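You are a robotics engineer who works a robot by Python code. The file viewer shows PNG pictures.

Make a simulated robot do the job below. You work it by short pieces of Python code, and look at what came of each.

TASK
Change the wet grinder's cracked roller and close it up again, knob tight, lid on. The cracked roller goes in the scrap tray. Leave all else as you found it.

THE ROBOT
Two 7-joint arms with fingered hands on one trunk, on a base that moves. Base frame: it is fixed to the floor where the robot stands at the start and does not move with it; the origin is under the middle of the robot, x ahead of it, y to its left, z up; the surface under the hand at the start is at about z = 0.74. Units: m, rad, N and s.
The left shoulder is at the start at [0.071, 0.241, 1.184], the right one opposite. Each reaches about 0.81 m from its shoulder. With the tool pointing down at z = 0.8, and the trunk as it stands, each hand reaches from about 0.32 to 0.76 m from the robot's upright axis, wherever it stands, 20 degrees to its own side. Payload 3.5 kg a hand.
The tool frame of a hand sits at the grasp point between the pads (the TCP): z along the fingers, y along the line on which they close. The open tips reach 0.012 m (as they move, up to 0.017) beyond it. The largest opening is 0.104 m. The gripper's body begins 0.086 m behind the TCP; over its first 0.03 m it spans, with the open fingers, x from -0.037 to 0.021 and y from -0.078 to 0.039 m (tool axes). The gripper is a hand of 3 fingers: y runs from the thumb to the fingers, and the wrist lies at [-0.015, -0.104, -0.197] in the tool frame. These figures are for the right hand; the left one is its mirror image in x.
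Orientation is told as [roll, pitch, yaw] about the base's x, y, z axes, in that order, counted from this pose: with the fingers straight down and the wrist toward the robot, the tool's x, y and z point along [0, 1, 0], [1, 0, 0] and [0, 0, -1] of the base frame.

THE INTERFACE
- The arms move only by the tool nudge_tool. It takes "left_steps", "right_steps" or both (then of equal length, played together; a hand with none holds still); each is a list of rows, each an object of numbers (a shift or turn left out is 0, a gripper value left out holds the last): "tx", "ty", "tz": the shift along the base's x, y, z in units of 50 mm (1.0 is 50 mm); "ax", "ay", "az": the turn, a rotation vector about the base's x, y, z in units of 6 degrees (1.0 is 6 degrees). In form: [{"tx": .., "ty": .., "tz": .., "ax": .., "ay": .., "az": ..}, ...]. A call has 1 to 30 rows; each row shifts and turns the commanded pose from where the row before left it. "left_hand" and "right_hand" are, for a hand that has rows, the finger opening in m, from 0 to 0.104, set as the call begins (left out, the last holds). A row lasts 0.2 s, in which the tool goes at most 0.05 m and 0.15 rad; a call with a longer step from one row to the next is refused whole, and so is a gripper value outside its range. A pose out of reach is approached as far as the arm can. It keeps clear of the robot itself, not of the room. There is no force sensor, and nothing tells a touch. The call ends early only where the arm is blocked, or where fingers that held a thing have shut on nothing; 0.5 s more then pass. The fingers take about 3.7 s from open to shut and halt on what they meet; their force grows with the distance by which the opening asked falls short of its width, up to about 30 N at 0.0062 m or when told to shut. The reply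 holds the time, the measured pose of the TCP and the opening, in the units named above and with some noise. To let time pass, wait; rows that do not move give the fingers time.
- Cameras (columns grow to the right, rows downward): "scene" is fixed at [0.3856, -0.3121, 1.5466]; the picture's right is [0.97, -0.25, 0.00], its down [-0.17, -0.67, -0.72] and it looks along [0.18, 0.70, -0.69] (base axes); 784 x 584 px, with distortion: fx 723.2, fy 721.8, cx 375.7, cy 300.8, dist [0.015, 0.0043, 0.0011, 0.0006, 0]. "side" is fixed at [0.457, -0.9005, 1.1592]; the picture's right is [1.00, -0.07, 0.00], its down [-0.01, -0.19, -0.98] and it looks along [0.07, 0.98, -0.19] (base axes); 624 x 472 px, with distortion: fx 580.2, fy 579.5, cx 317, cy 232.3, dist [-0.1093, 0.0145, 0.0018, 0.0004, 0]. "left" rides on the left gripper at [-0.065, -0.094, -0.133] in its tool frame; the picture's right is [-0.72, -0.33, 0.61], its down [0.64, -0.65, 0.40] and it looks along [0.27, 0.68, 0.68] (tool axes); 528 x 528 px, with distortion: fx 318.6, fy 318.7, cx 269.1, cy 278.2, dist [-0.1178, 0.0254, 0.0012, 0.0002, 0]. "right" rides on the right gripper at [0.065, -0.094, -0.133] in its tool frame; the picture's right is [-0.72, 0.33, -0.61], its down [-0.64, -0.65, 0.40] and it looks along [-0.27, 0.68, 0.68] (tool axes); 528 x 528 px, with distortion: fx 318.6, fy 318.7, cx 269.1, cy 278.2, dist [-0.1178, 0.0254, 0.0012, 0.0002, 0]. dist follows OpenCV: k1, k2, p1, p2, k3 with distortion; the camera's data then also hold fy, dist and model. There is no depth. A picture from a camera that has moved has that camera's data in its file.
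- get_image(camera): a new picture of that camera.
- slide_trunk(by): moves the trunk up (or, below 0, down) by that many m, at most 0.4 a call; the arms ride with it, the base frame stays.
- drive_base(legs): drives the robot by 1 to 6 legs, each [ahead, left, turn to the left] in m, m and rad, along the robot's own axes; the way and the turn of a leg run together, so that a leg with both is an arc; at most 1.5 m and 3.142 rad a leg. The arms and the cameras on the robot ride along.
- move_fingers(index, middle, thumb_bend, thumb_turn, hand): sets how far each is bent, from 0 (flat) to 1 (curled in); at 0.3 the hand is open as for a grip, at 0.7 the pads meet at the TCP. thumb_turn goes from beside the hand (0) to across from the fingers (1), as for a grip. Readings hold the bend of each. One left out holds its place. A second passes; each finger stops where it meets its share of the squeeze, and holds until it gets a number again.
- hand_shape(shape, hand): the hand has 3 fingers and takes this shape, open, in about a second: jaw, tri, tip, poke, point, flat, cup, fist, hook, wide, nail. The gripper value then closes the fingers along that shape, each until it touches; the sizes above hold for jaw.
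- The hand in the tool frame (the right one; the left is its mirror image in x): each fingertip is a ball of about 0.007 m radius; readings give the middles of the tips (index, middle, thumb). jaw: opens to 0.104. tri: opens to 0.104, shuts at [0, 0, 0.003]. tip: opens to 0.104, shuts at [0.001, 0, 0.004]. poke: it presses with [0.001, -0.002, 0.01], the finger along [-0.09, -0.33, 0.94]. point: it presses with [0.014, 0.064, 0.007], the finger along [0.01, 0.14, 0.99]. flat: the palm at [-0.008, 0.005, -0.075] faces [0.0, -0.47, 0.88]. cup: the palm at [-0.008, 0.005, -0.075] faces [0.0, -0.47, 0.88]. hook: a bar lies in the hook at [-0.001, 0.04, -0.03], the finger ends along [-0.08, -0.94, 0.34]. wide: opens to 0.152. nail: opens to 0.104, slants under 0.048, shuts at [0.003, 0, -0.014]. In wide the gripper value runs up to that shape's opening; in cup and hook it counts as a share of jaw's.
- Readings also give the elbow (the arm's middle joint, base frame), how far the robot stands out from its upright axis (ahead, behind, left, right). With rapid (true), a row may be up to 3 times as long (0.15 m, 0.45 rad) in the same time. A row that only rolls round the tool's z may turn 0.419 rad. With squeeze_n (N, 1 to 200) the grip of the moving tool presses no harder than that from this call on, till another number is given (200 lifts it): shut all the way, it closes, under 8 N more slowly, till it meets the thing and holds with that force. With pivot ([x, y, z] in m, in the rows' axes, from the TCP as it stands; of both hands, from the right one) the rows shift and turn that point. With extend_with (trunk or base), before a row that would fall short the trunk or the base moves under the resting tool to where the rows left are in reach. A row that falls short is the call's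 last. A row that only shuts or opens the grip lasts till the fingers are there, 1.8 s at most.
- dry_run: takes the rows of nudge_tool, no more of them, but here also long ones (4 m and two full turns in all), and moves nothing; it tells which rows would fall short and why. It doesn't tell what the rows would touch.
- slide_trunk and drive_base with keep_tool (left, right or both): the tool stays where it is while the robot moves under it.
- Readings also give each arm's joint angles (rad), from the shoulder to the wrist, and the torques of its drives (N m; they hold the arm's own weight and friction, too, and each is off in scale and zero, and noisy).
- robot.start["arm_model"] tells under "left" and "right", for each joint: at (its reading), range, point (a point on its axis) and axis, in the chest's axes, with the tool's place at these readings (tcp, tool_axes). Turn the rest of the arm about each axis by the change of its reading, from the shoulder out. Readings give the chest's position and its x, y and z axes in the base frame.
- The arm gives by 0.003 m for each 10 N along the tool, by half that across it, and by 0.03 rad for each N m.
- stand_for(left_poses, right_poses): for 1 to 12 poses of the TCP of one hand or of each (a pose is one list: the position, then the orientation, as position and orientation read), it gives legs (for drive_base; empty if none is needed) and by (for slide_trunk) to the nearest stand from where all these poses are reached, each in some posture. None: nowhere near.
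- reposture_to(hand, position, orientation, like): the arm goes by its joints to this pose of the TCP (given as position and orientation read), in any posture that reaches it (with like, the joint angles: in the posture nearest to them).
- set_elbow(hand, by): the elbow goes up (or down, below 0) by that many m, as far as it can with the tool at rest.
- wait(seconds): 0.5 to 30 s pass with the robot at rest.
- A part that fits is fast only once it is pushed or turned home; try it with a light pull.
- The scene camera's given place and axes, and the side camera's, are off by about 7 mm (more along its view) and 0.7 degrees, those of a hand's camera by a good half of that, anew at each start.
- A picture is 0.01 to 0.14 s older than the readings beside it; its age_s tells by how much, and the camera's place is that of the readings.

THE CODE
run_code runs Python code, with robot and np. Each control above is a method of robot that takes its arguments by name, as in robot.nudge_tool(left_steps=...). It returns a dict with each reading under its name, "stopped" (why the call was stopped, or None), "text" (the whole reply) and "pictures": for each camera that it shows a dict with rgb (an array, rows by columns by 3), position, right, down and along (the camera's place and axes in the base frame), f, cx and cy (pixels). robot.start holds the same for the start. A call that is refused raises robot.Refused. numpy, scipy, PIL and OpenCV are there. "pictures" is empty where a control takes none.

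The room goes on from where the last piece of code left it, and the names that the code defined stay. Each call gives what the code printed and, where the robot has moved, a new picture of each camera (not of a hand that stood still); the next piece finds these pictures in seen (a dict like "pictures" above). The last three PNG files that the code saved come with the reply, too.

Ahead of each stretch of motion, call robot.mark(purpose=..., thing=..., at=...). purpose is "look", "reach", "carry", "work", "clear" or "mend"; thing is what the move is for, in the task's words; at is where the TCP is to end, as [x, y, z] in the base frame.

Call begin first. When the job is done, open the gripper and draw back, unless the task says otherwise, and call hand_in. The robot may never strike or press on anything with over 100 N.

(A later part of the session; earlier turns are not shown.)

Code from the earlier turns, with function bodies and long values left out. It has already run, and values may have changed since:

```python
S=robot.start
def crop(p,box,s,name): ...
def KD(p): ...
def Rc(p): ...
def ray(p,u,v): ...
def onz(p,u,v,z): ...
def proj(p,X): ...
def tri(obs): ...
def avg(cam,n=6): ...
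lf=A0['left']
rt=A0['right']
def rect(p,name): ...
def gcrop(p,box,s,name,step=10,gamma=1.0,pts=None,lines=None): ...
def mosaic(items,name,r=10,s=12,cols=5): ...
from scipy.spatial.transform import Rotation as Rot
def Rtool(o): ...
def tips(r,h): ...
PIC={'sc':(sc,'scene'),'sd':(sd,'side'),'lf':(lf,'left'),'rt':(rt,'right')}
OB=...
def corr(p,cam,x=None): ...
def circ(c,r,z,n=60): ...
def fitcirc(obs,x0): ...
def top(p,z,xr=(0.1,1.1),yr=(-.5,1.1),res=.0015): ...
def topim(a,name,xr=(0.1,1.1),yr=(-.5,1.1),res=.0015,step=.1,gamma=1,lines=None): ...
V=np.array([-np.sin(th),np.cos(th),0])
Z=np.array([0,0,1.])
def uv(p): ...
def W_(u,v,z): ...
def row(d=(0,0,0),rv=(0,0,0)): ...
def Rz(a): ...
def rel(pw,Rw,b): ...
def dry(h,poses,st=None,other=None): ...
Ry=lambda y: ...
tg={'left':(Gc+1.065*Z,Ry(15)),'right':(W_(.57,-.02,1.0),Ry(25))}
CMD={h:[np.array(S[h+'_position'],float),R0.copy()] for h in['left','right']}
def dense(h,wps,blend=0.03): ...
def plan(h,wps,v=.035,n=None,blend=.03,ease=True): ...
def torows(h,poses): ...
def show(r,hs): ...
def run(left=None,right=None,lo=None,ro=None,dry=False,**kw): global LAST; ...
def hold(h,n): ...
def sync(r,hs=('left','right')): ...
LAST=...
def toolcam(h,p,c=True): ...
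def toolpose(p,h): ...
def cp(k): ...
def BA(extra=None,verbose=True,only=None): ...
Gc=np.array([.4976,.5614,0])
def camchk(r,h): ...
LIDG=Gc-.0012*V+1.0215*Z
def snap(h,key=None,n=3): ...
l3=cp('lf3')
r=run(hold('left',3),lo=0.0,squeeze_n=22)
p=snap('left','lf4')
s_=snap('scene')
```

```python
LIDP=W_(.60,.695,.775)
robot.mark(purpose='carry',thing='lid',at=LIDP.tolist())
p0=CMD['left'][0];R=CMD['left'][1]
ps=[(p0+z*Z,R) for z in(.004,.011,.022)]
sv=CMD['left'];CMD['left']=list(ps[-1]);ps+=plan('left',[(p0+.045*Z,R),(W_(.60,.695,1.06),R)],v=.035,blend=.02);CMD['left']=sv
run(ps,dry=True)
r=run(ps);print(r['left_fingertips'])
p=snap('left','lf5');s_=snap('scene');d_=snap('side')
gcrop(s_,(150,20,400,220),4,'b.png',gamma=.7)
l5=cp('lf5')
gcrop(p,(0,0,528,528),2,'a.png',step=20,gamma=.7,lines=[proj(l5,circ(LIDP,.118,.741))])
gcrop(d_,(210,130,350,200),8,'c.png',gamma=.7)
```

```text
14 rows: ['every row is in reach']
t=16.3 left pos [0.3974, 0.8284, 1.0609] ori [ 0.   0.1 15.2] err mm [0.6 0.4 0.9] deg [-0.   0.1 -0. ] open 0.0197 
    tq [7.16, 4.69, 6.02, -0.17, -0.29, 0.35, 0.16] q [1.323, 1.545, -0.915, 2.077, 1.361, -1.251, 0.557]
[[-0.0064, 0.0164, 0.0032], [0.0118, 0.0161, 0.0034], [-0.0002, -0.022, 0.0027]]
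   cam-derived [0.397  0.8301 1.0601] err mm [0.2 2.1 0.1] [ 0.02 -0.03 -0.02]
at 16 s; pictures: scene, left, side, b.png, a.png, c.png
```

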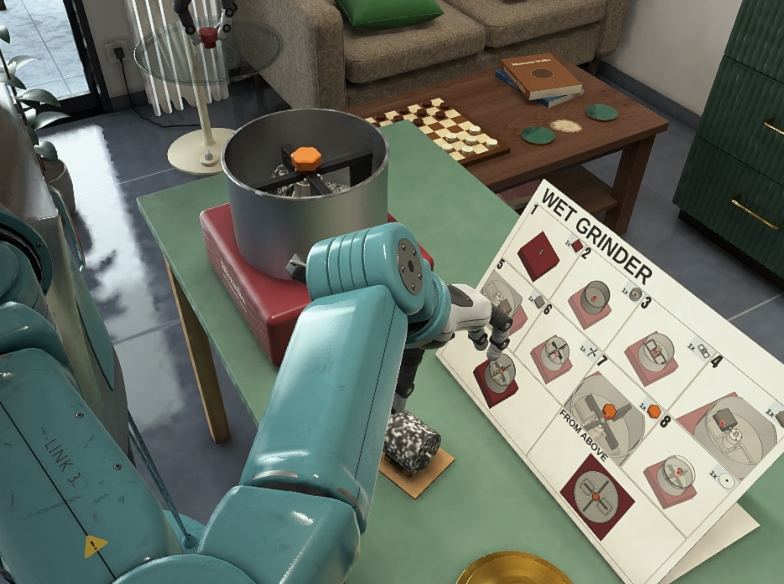

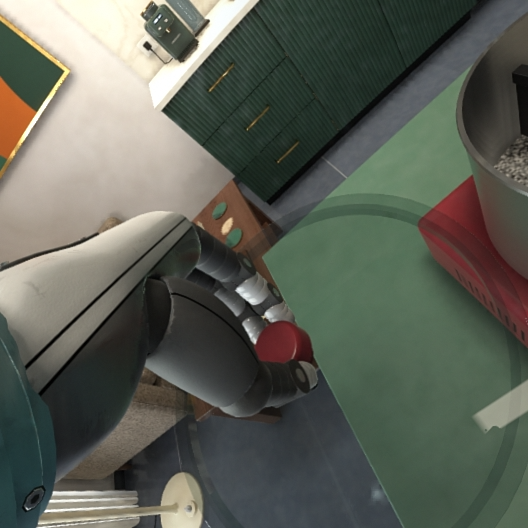

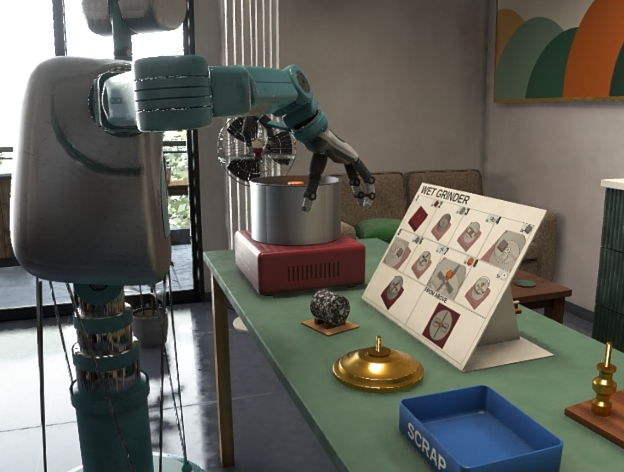

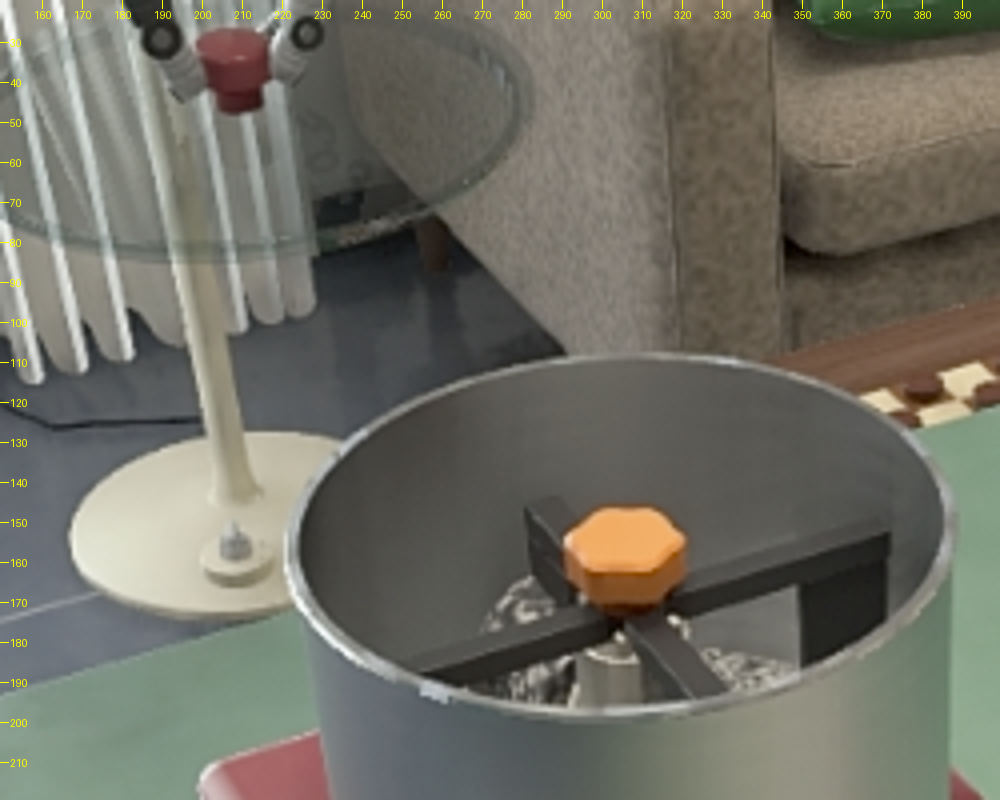

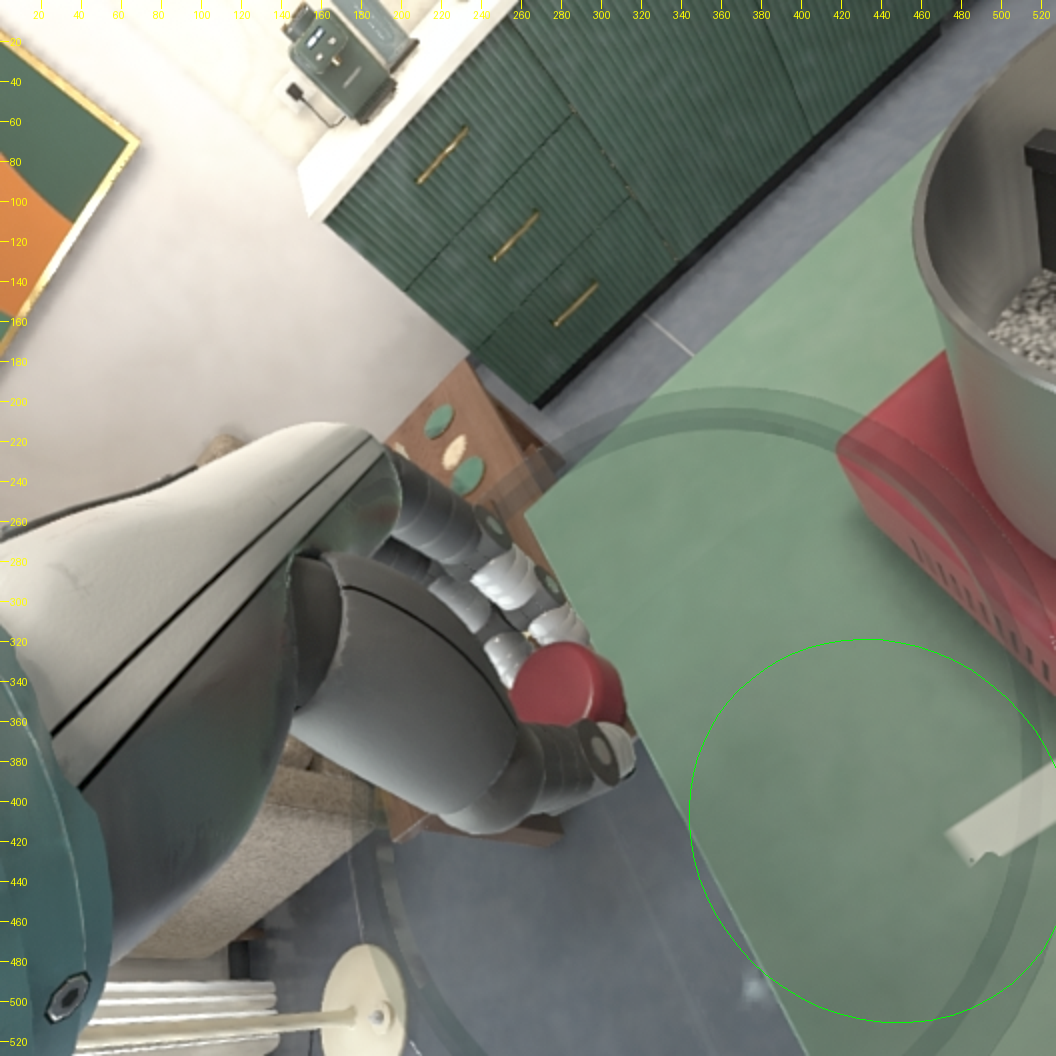

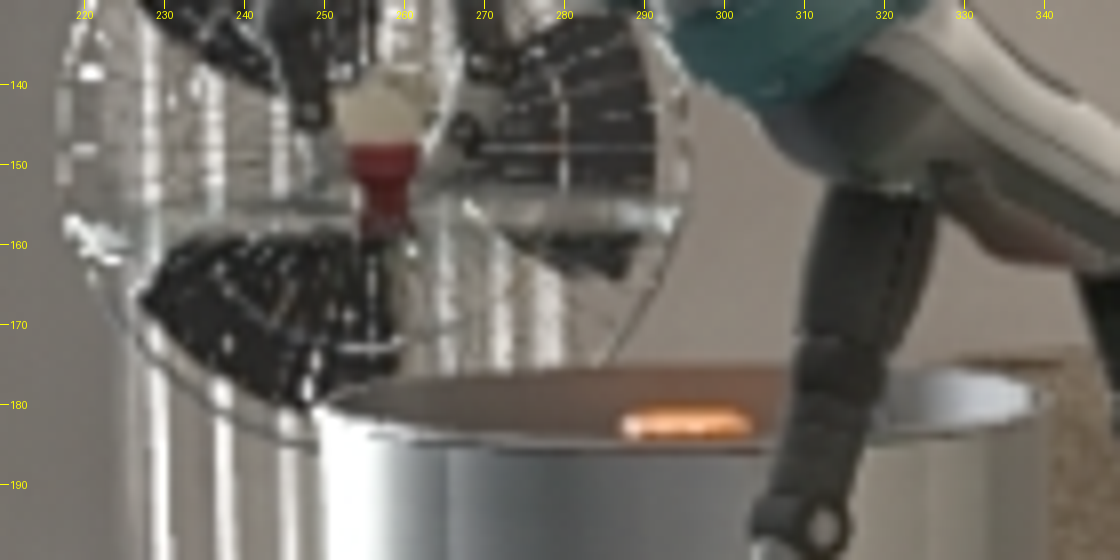

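```python
PIC['scK']=(avg('scene',6),'scene');PIC['sdK']=(avg('side',6),'side')
print([uv(onz(l5,u,v,.741)) for u,v in[(262,256),(402,526),(436,258),(526,348)]])
LIDP=W_(.60,.692,.7725)
R=CMD['left'][1]
ps=plan('left',[(LIDP+.012*Z,R)],v=.04)+[(LIDP+.004*Z,R),(LIDP,R)]
run(ps,dry=True)
r=run(ps);print(r['left_fingertips'])
p=snap('left','lf6')
```

```text
[array([1.0354, 0.801 ]), array([0.4997, 0.8014]), array([0.7613, 0.5539]), array([0.5905, 0.5574])]
11 rows: ['every row is in reach']
t=19.0 left pos [0.3986, 0.8245, 0.7724] ori [ 0.  -0.1 15.2] err mm [ 1.  -0.6 -0.1] deg [ 0.  -0.1 -0. ] open 0.0194 
    tq [7.22, 8.37, 5.05, 1.02, -0.28, 0.36, 0.07] q [0.857, 1.346, -1.33, 1.841, 0.571, -0.581, 1.021]
[[-0.0061, 0.0154, 0.0044], [0.0118, 0.0161, 0.0034], [0.0002, -0.0216, 0.0031]]
   cam-derived [0.3987 0.8254 0.7721] err mm [ 1.1  0.3 -0.4] [ 0.05  0.16 -0.02]
at 19 s; pictures: scene, left, side
```

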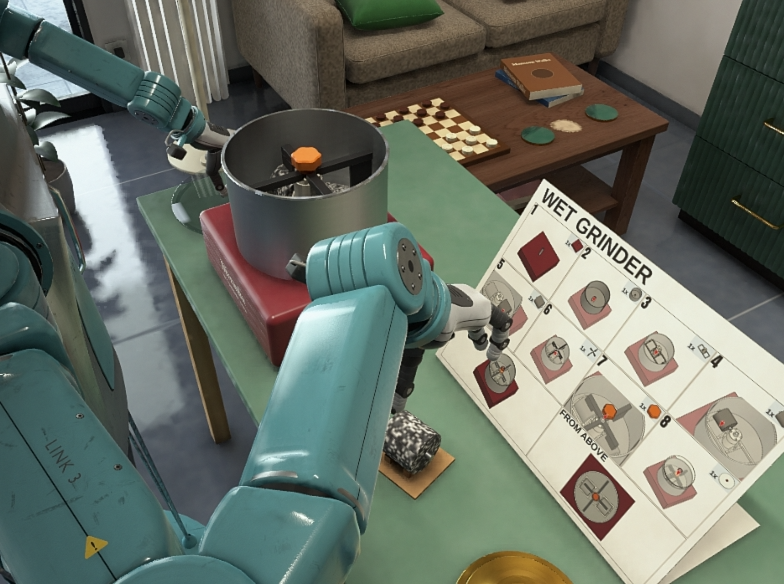

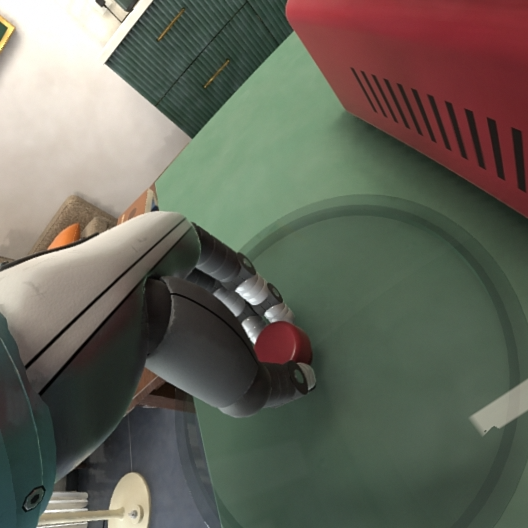

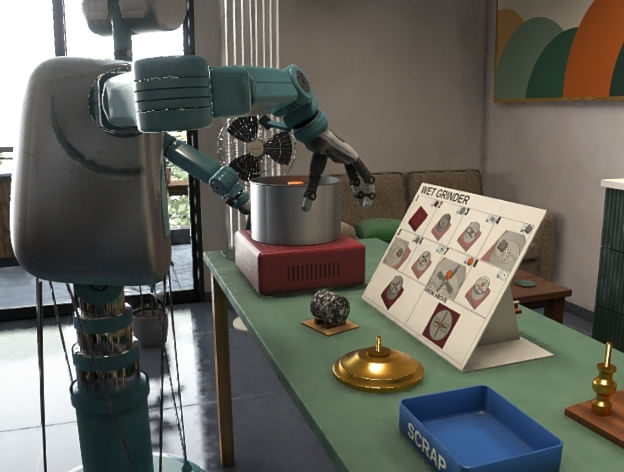

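```python
ck=cp('scK');l2=cp('lf2');l3=cp('lf3')
def hexv(c,r,z,a0): 
    t=np.radians(a0+60*np.arange(7));return np.c_[c[0]+r*np.cos(t),c[1]+r*np.sin(t),np.full(7,z)]
for z in(.988,.992):
    print(z,[( (np.linalg.norm((q-Gc)[:2])*1000).round(1),np.degrees(np.arctan2(*(q-Gc)[1::-1])).round(0)) for q in [onz(l2,u,v,z) for u,v in[(338,344.5),(361,356),(361,384),(338,398)]]])
H=[hexv(Gc,.021,z,15.2) for z in(.991,.976)]
gcrop(ck,(280,135,330,190),16,'a.png',gamma=.7,lines=[proj(ck,h) for h in H])
gcrop(l2,(290,325,390,425),8,'b.png',gamma=.7,lines=[proj(l2,h) for h in H])
a=PIC['lf5'][0]['rgb'][180:260,300:440];b_=PIC['lf6'][0]['rgb'][180:260,300:440];c=PIC['lf4'][0]['rgb'][180:260,300:440]
crop(np.hstack([c,a,b_]),(0,0,420,80),4,'c.png')
```

```text
0.988 [(np.float64(21.5), np.float64(-10.0)), (np.float64(19.6), np.float64(-73.0)), (np.float64(18.3), np.float64(-136.0)), (np.float64(18.8), np.float64(157.0))]
0.992 [(np.float64(20.1), np.float64(-15.0)), (np.float64(20.5), np.float64(-78.0)), (np.float64(20.1), np.float64(-136.0)), (np.float64(19.2), np.float64(164.0))]
at 19 s; pictures: a.png, b.png, c.png
```

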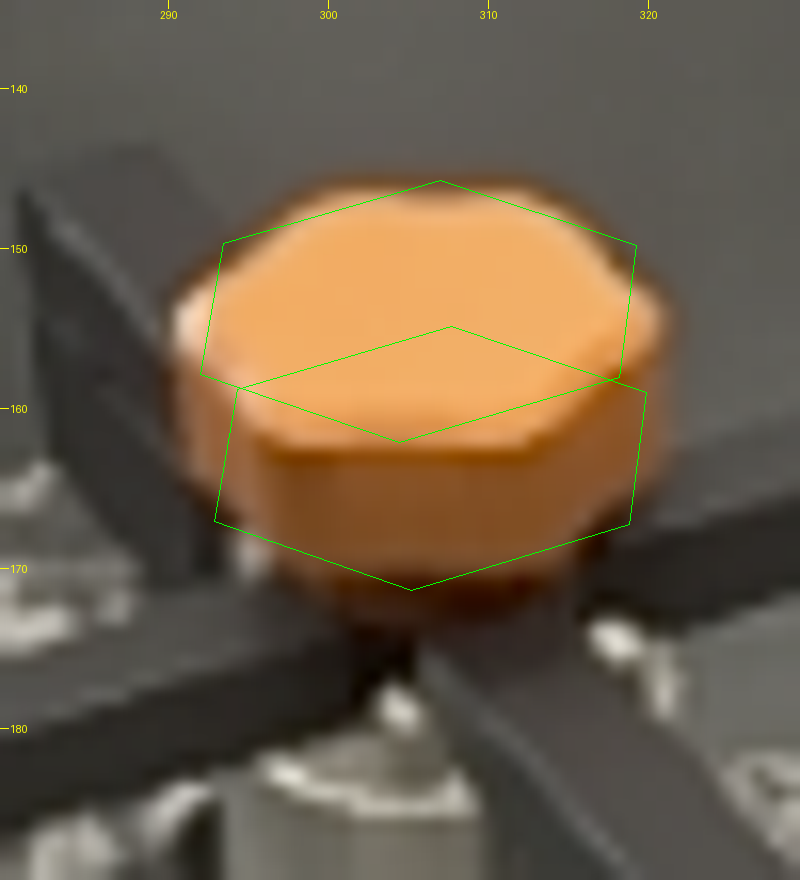

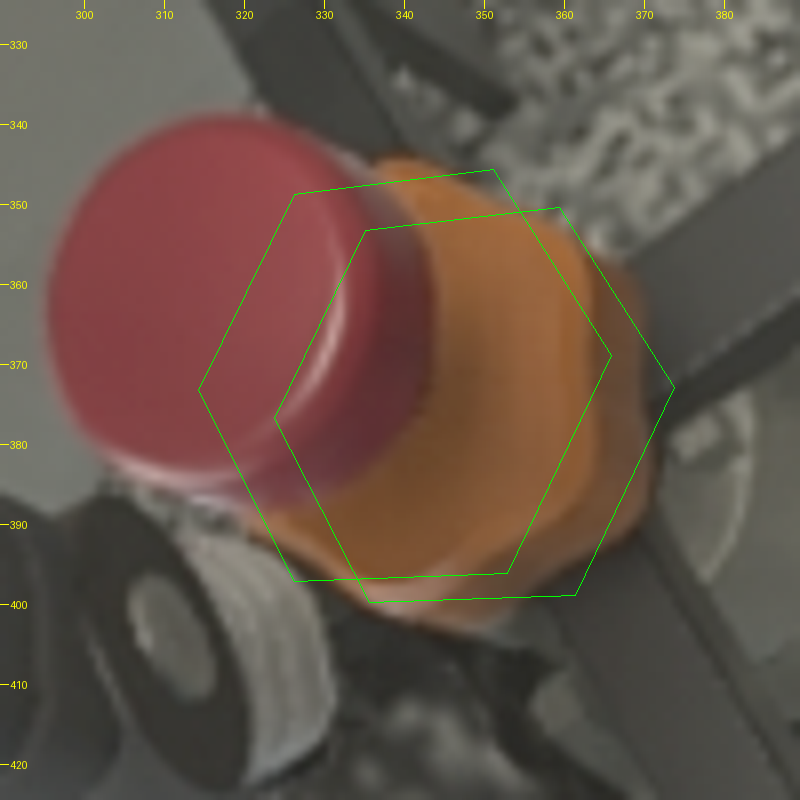

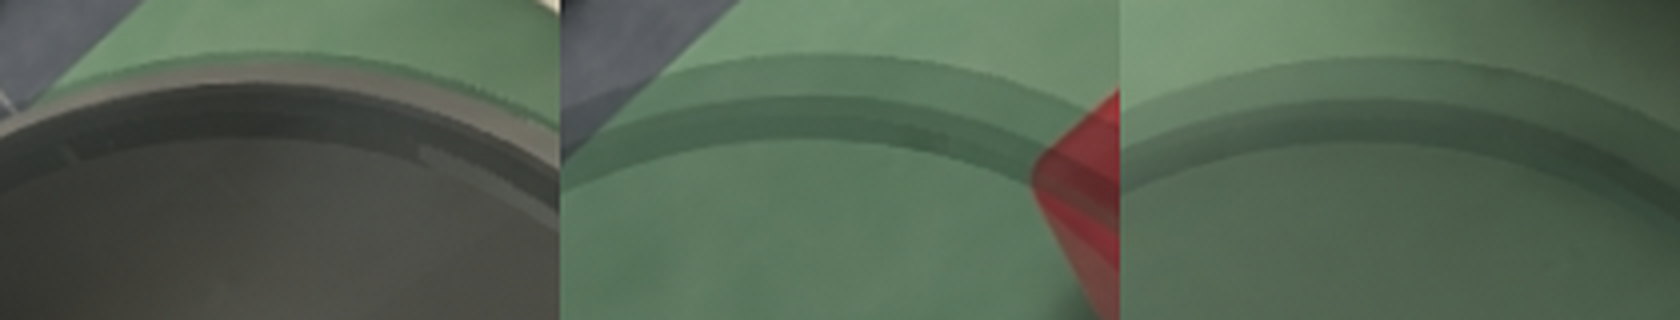

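```python
KOFF=np.array([.002,-.0015,0])
def kpose(yaw,z,off=None,c=None):
    R=Ry(yaw);o=R@(KOFF if off is None else off);o[2]=0
    return ((Gc if c is None else c)-o+z*Z,R)
p0=CMD['left'][0]
ps=plan('left',[(p0+.04*Z,Ry(15.2)),(W_(.61,.66,1.04),Ry(-45)),kpose(-105,1.04),kpose(-105,1.018)],v=.04,blend=.06)
sv=CMD['left'];run(ps+[kpose(-105,.9875)]+[kpose(y,.9875) for y in range(-75,136,30)],dry=True)
run(ps[3::4]+[ps[-1],kpose(-105,.9875)]+[kpose(y,.9875) for y in list(range(-75,136,30))+list(range(105,-106,-30))],dry=True)
```

```text
30 rows: ['every row is in reach']
23 rows: ['every row is in reach']
at 19 s; pictures: scene, side
```

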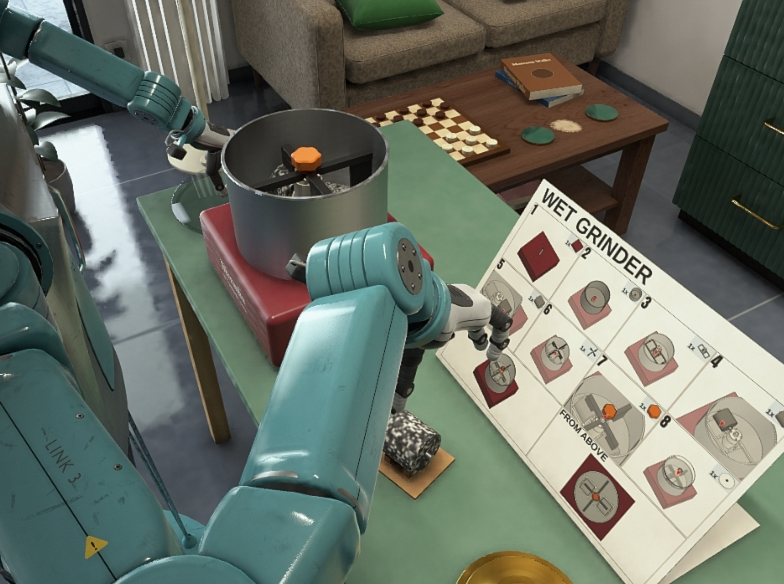

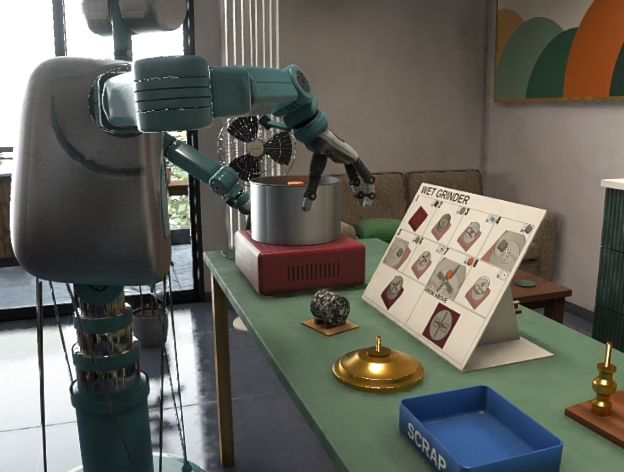

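```python
robot.mark(purpose='clear',thing='lid',at=LIDP.tolist())
r=run(hold('left',1),lo=.062)
snap('left','lf7')
robot.mark(purpose='reach',thing='knob',at=kpose(-105,.9875)[0].tolist())
r=run(ps)
p=snap('left','lf8',5);l=cp('lf8')
H=[hexv(Gc,.021,z,45) for z in(.991,.976)]
gcrop(p,(200,190,528,528),4,'a.png',gamma=.6,lines=[proj(l,h) for h in H]+[proj(l,circ(Gc,.1107,.9987))])
```

```text
t=20.6 left pos [0.3986, 0.8247, 0.7722] ori [ 0.   0.1 15.2] err mm [ 1.  -0.4 -0.3] deg [-0.   0.1 -0. ] open 0.0628 
    tq [6.73, 8.68, 4.44, 1.17, -0.17, 0.15, 0.07] q [0.855, 1.344, -1.33, 1.841, 0.572, -0.581, 1.019]
   cam-derived [0.3987 0.8255 0.772 ] err mm [ 1.2  0.4 -0.5] [ 0.07  0.18 -0.  ]
t=25.2 left pos [0.4966, 0.5617, 1.0185] ori [   0.3    0.3 -104.9] err mm [1.3 1.2 0.5] deg [ 0.3 -0.4  0.1] open 0.063 
    tq [13.44, 1.35, 4.61, 1.05, 0.59, 0.04, 0.05] q [1.511, 0.564, -1.131, 1.428, 1.96, -1.651, -1.189]
   cam-derived [0.4965 0.5618 1.0182] err mm [1.3 1.3 0.2] [ 0.22 -0.28  0.13]
at 25 s; pictures: scene, left, side, a.png
```

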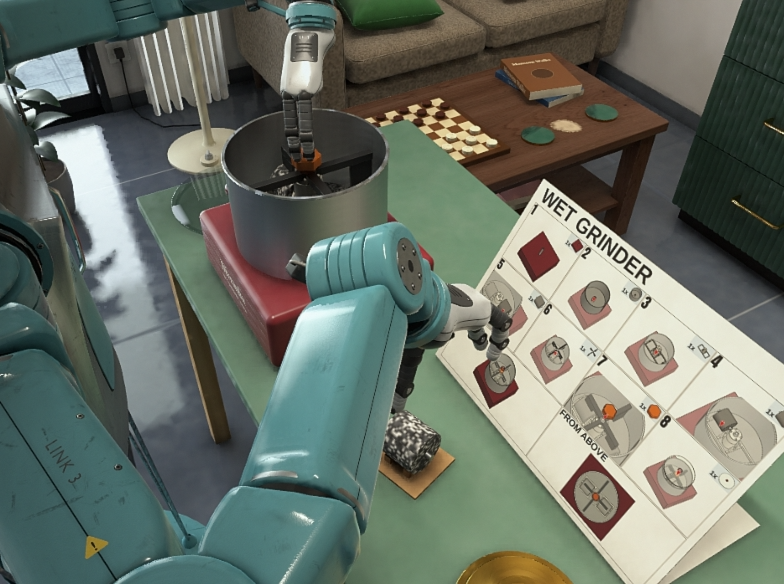

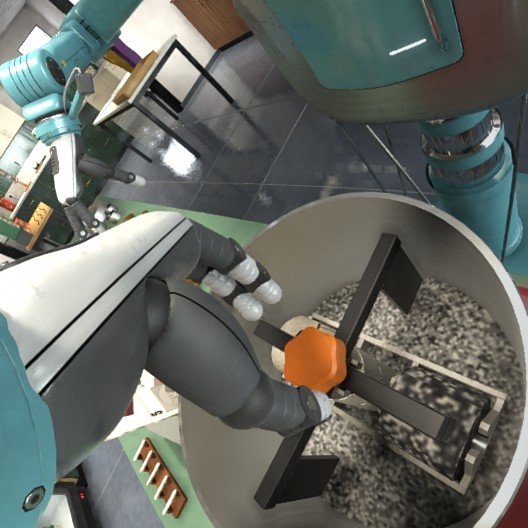

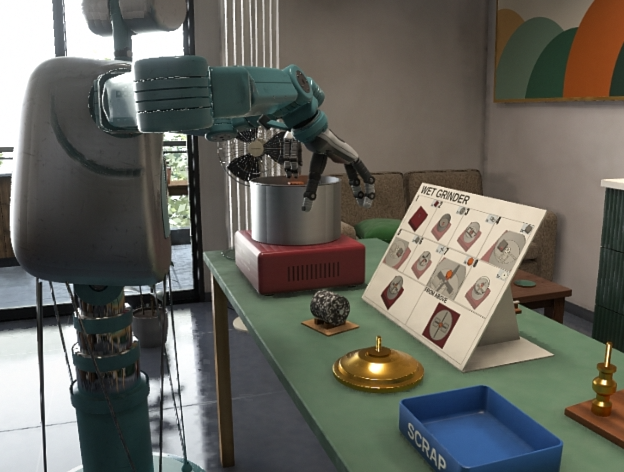

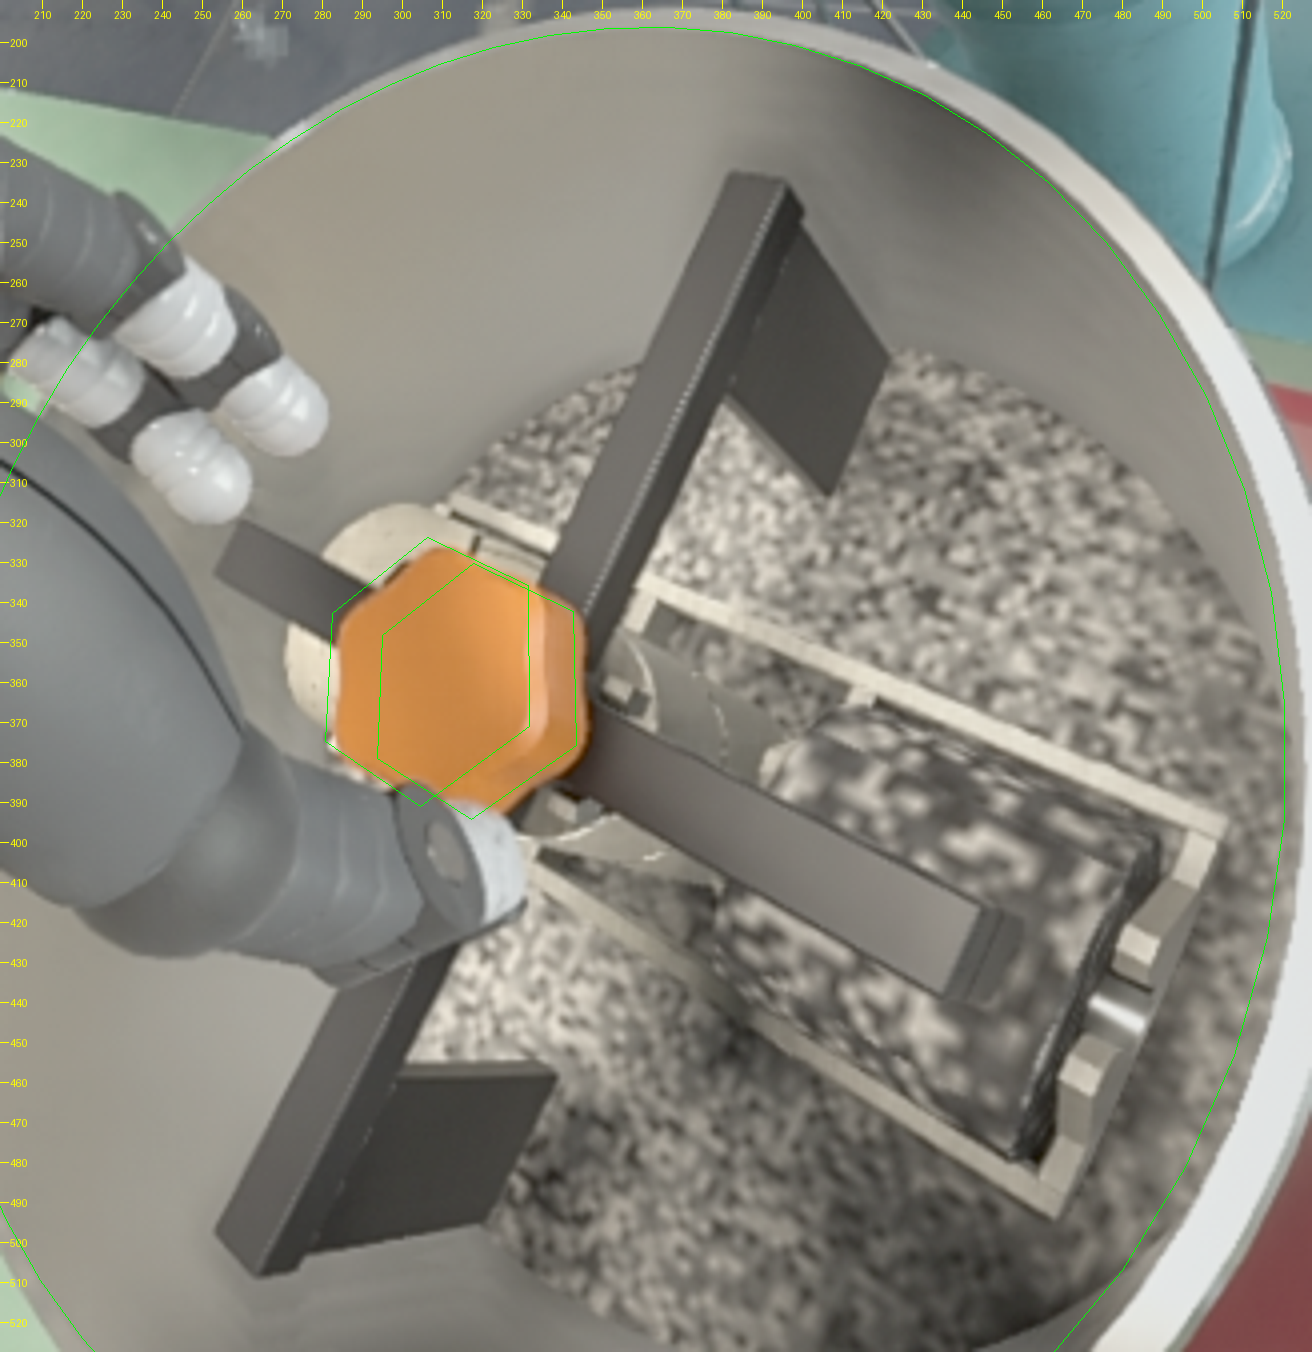

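```python
OB['wFL'].update(lf8=(264,508.5));OB['wFR'].update(lf8=(253,497.5),lf3=(280.3,267))
OB['wNR']=dict(lf2=(440.5,511),lf8=(382,232.5));OB['wNL']=dict(lf2=(425,519,1),lf8=(396,234))
OB['wRF']=dict(lf2=(428.3,312),lf3=(414.2,288.5),lf8=(252.7,332));OB['wRN']=dict(lf2=(438,325),lf3=(426.3,303),lf8=(260.5,318.5))
OB['wLN']=dict(lf3=(252.5,430.5,1),lf8=(445.5,416),sc=(280.3,146,.8));OB['wLF']=dict(lf8=(435.5,438),sc=(289,143.3,.8))
OB['BL'].update(lf3=(518.5,235.8,.8));OB['lidk'].update(lf3=(275,343,1))
OB['tBL']=dict(sc=(408.5,119.5,1),lf5=(262,256,1))
def ex(X,ps):
    w=['wFL','wFR','wNR','wNL','wRF','wRN','wLN','wLF'];m=np.mean([X[k][2] for k in w])
    return [(X[k][2]-m)/.0005 for k in w]+[(X['tBL'][2]-X['c1'][2]+.0025)/.001]
X=BA(ex)
w=['wFL','wFR','wNR','wNL','wRF','wRN','wLN','wLF']
print(np.mean([X[k] for k in w[:4]],0),np.mean([X[k] for k in w[4:]],0))
c=np.mean([X[k] for k in w],0)
for k in w: print(k,uv(X[k]-c))
l=cp('lf8');l3=cp('lf3')
H=[hexv(c,.021,z,45) for z in(.991,.976)]
gcrop(l,(270,310,370,410),8,'a.png',gamma=.6,lines=[proj(l,h) for h in H])
gcrop(l,(430,380,520,505),9,'b.png',gamma=.6)
gcrop(l3,(370,280,505,415),8,'c.png',gamma=.6)
```

```text
{'scene': array([-0.003 ,  0.0022,  0.0059, -0.003 ,  0.0045,  0.0022]), 'side': array([-0.0009,  0.0001, -0.0004,  0.0059,  0.0062, -0.0056]), 'left': array([-0.0032, -0.0023, -0.005 , -0.0006, -0.0024, -0.0019]), 'right': array([ 0.0022, -0.0008, -0.0039, -0.0012, -0.002 ,  0.0018])} 25.178315705693926
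TL [0.7852 0.408  1.0047] [0.0011 0.0009 0.001 ]
BL [0.6397 0.3678 0.7444] [0.001  0.0009 0.0014]
TR [0.8951 0.0019 1.0048] [0.0019 0.0017 0.0011]
BR [ 0.7499 -0.0375  0.7443] [0.0016 0.0016 0.0014]
c1 [0.4949 0.2203 0.7434] [0.0008 0.0009 0.0013]
c2 [0.5441 0.1457 0.7435] [0.0009 0.001  0.0013]
c3 [0.6106 0.1889 0.7434] [0.001  0.001  0.0013]
c4 [0.5618 0.2643 0.7433] [0.0009 0.0009 0.0014]
foot [0.9358 0.0125 0.7432] [0.0022 0.0017 0.0018]
lidk [0.4972 0.5616 1.026 ] [0.0007 0.001  0.0011]
wFL [0.5958 0.5951 0.964 ] [0.0008 0.0007 0.0011]
wFR [0.599  0.5843 0.9638] [0.0008 0.0007 0.0011]
wNR [0.3996 0.5301 0.964 ] [0.0007 0.0006 0.0011]
wNL [0.3965 0.5407 0.9642] [0.0008 0.0007 0.0011]
wRF [0.5239 0.4895 0.9644] [0.0006 0.0006 0.0011]
wRN [0.5113 0.4869 0.9644] [0.0006 0.0006 0.0011]
wLN [0.4712 0.6356 0.9638] [0.0006 0.0008 0.0011]
wLF [0.4833 0.639  0.9641] [0.0006 0.0008 0.0011]
tBL [0.7898 1.0431 0.7406] [0.0026 0.0033 0.0016]
[0.4977 0.5625 0.964 ] [0.4974 0.5627 0.9642]
wFL [0.1033 0.0056]
wFR [ 0.1036 -0.0057]
wNR [-0.1031 -0.0057]
wNL [-0.1033  0.0054]
wRF [ 0.0062 -0.0775]
wRN [-0.0066 -0.0767]
wLN [-0.0063  0.0773]
wLF [0.0063 0.0774]
at 25 s; pictures: a.png, b.png, c.png
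```

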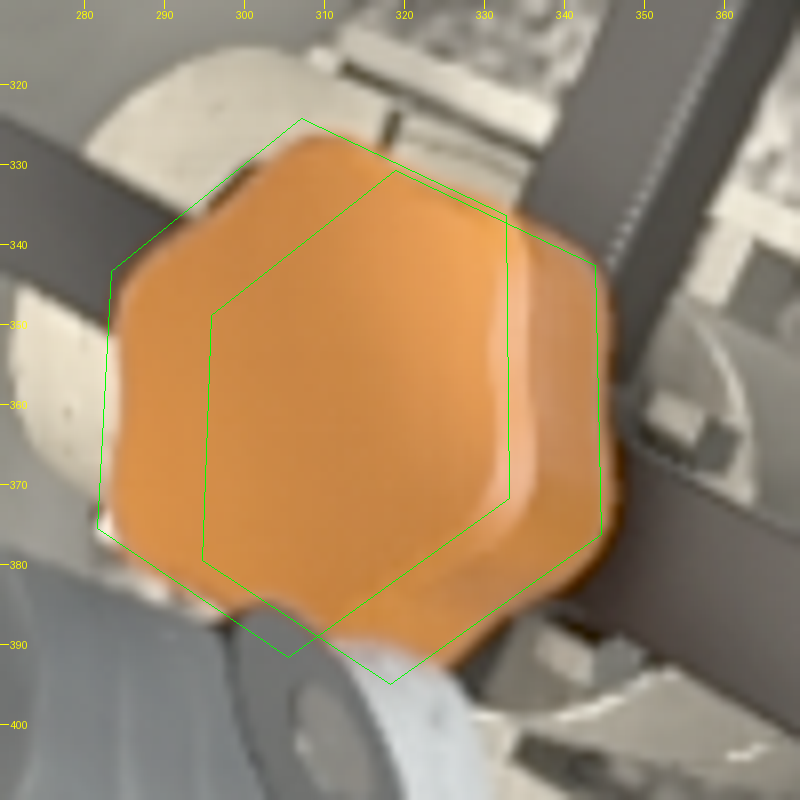

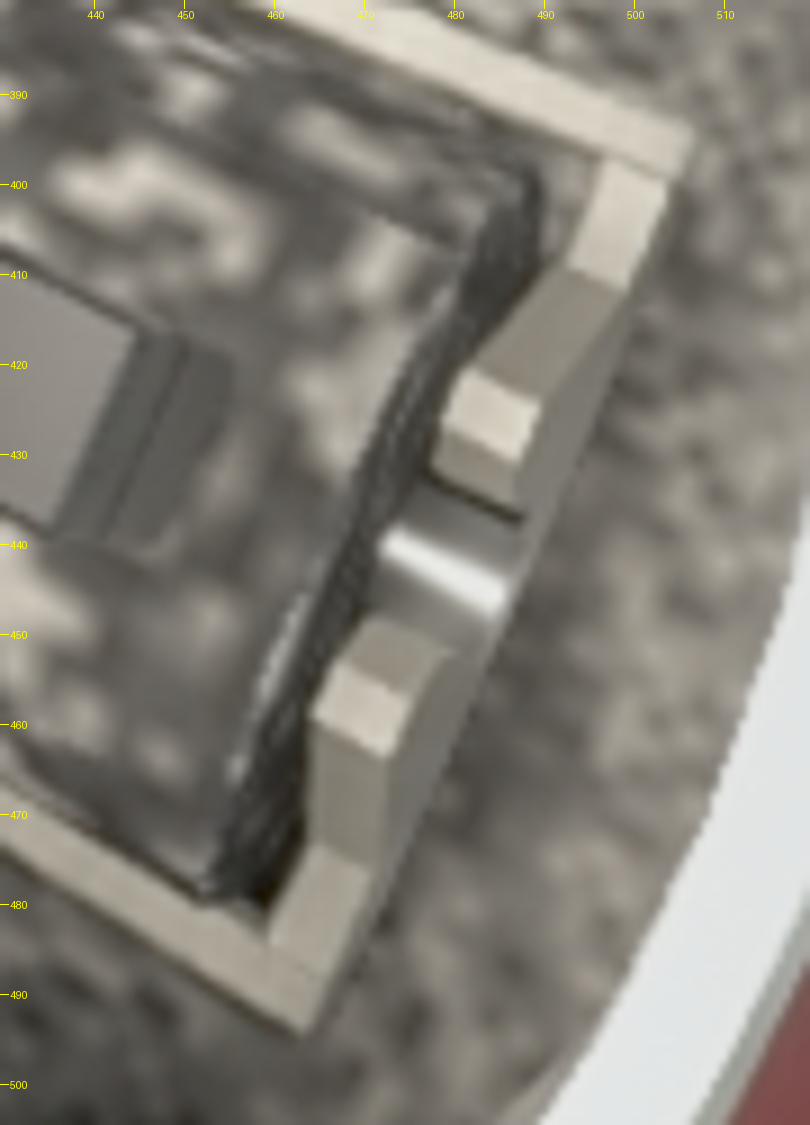

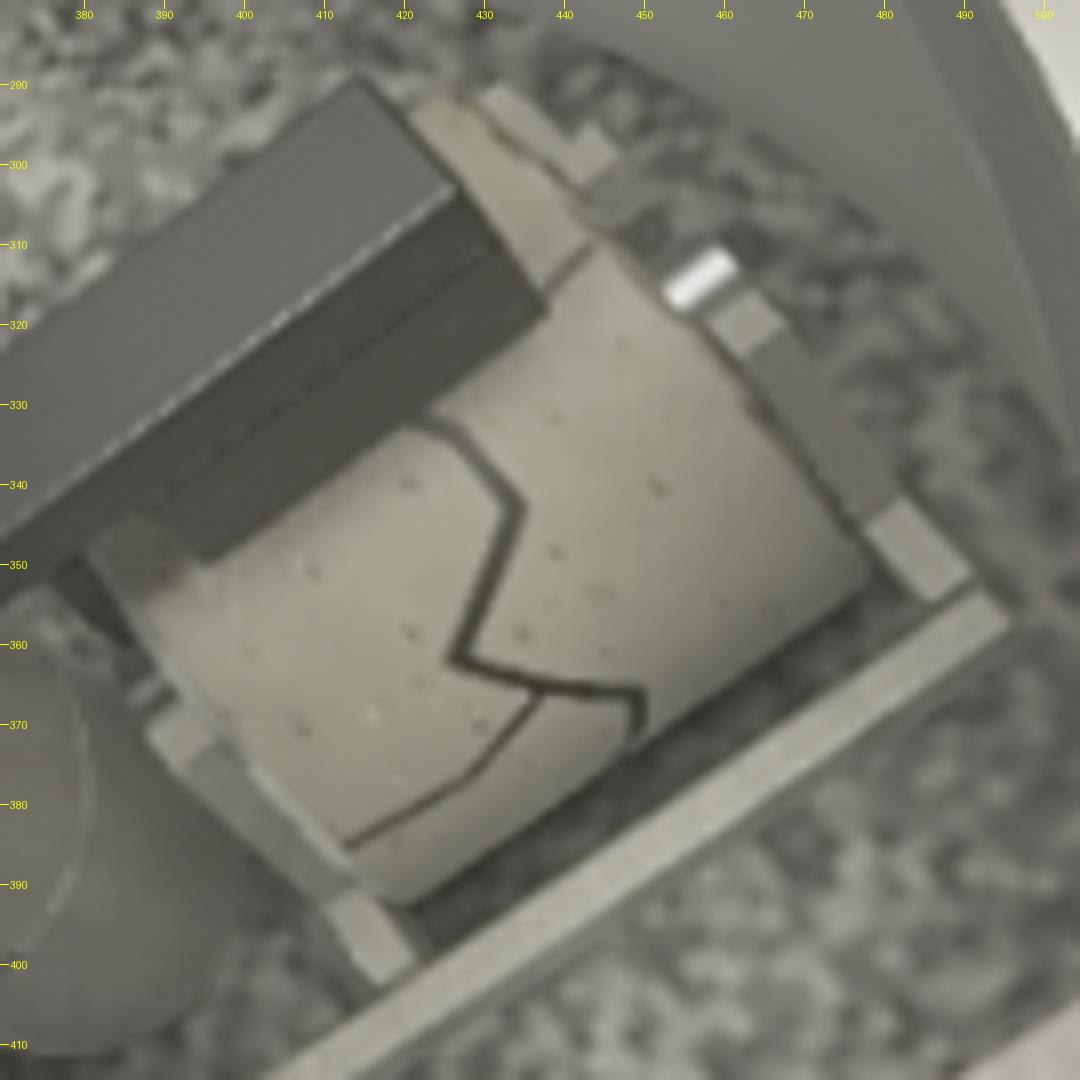

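```python
off=np.array([.0008,.0006,-.0002]);CMD['left'][0]=CMD['left'][0]+off;LIDG=LIDG+off;LIDP=LIDP+off
Gc=np.array([.4976,.5626,0])
r=run(plan('left',[kpose(-105,.9865)],n=3))
snap('left','lf9',4)
r=run(hold('left',1),lo=0.0,squeeze_n=200);print(r['left_fingertips'])
p=snap('left','lf10',4);s_=snap('scene')
gcrop(p,(200,250,400,450),4,'a.png',gamma=.6)
gcrop(s_,(260,100,360,200),8,'b.png',gamma=.6)
```

```text
t=26.2 left pos [0.4945, 0.5628, 0.9863] ori [   0.3    0.3 -104.9] err mm [-0.8  1.1 -0.2] deg [ 0.3 -0.4  0.1] open 0.063 
    tq [13.54, 1.79, 4.77, 1.29, 0.61, 0.02, 0.08] q [1.449, 0.572, -1.143, 1.436, 1.922, -1.611, -1.225]
   cam-derived [0.4965 0.5632 0.9869] err mm [1.2 1.6 0.4] [ 0.14 -0.29  0.2 ]
t=28.4 left pos [0.4943, 0.5627, 0.9863] ori [   0.2    0.2 -104.7] err mm [-1.   1.  -0.2] deg [ 0.2 -0.3  0.3] open 0.0287 
    tq [14.58, 2.25, 5.05, 1.47, 0.57, 0.02, 0.07] q [1.449, 0.574, -1.141, 1.438, 1.922, -1.611, -1.223]
[[-0.0072, 0.021, 0.0038], [0.0111, 0.021, 0.004], [-0.0007, -0.0257, 0.002]]
   cam-derived [0.4963 0.5631 0.987 ] err mm [1.  1.4 0.5] [ 0.1  -0.27  0.27]
at 28 s; pictures: scene, left, side, a.png, b.png
```

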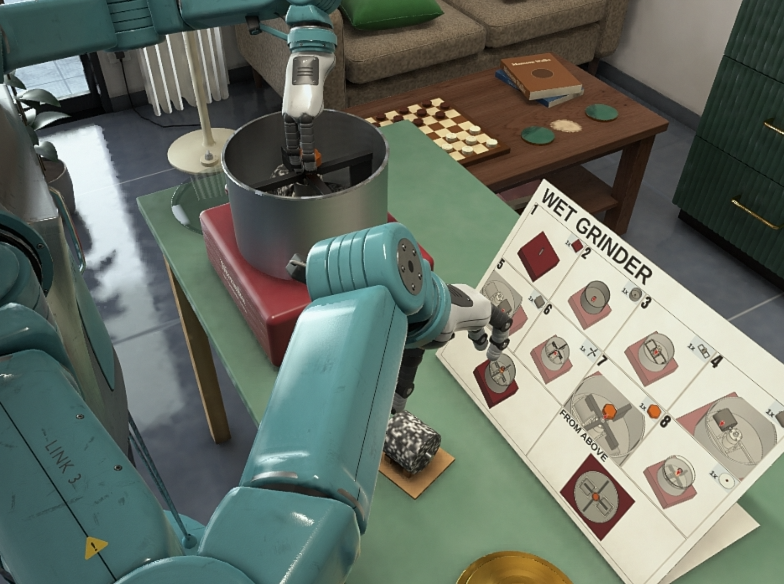

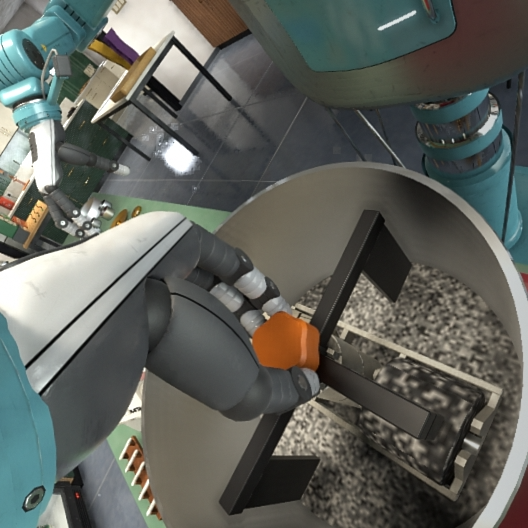

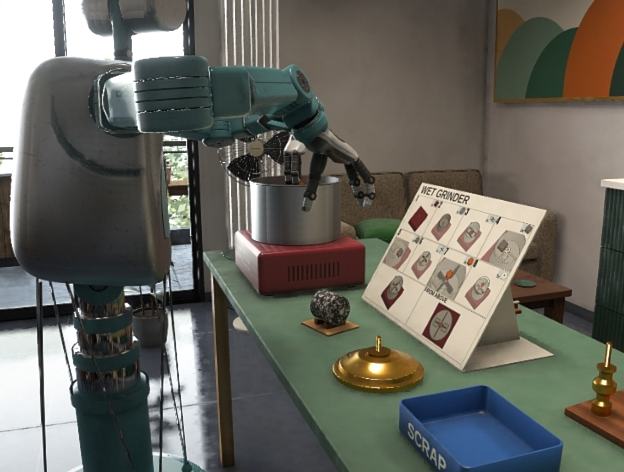

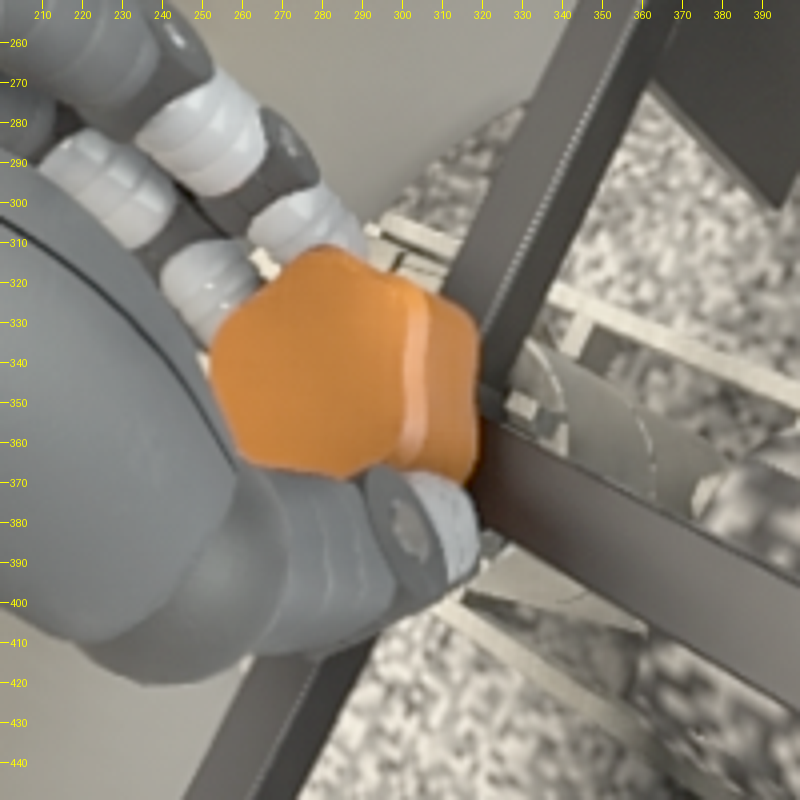

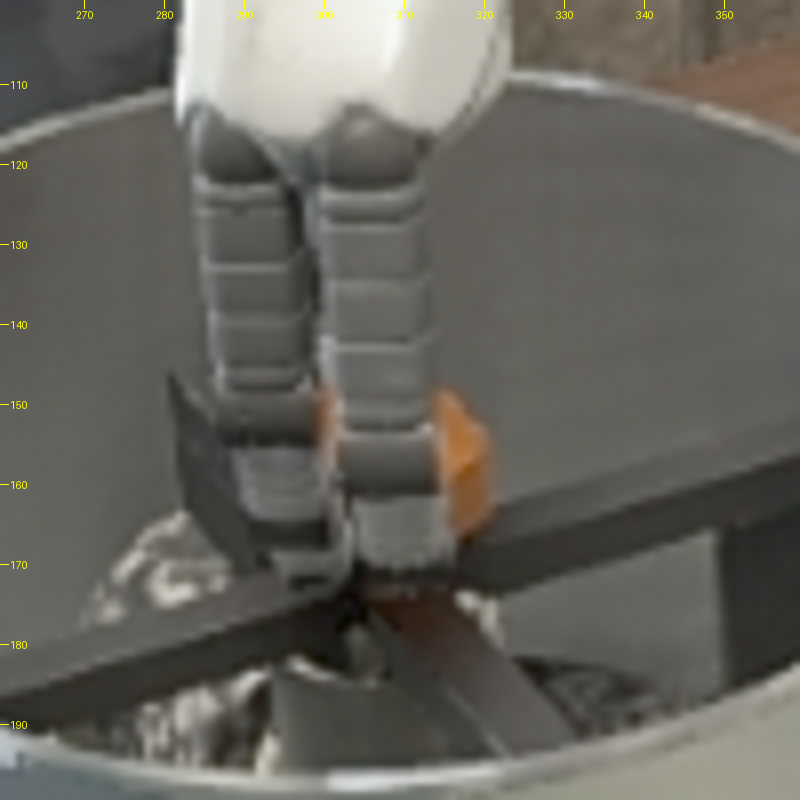

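```python
robot.mark(purpose='work',thing='knob',at=kpose(135,.988)[0].tolist())
def turn(y0,y1,z0,z1,step=12,off=None,c=None):
    n=int(np.ceil(abs(y1-y0)/step))+1
    w=np.ones(n);w[0]=w[-1]=.5;f=np.cumsum(w)/w.sum()
    return [kpose(y0+(y1-y0)*k,z0+(z1-z0)*k,off,c) for k in f]
r=run(turn(-105,-45,.9865,.987,step=8));print(r['left_fingertips'])
p=snap('left','lf11',3);l=cp('lf11')
WL=[[X[k] for k in['wFL','wFR','wNR','wNL','wFL']],[X[k] for k in['wRF','wRN','wLN','wLF','wRF']]]
gcrop(p,(180,160,528,528),3,'a.png',gamma=.6,lines=[proj(l,L) for L in WL])
```

```text
t=30.9 left pos [0.4965, 0.5606, 0.9864] ori [  0.1   0.2 -45. ] err mm [-0.7  0.5 -0.6] deg [ 0.2  0.1 -0. ] open 0.0275 
    tq [13.14, 2.48, 6.59, 0.44, 0.01, 0.6, 0.03] q [1.408, 0.84, -1.187, 1.958, 1.428, -1.143, 0.014]
[[-0.005, 0.0204, 0.004], [0.0112, 0.0211, 0.0038], [0.0002, -0.0265, 0.0021]]
   cam-derived [0.4967 0.561  0.9855] err mm [-0.5  0.8 -1.5] [0.12 0.01 0.04]
at 31 s; pictures: scene, left, side, a.png
```

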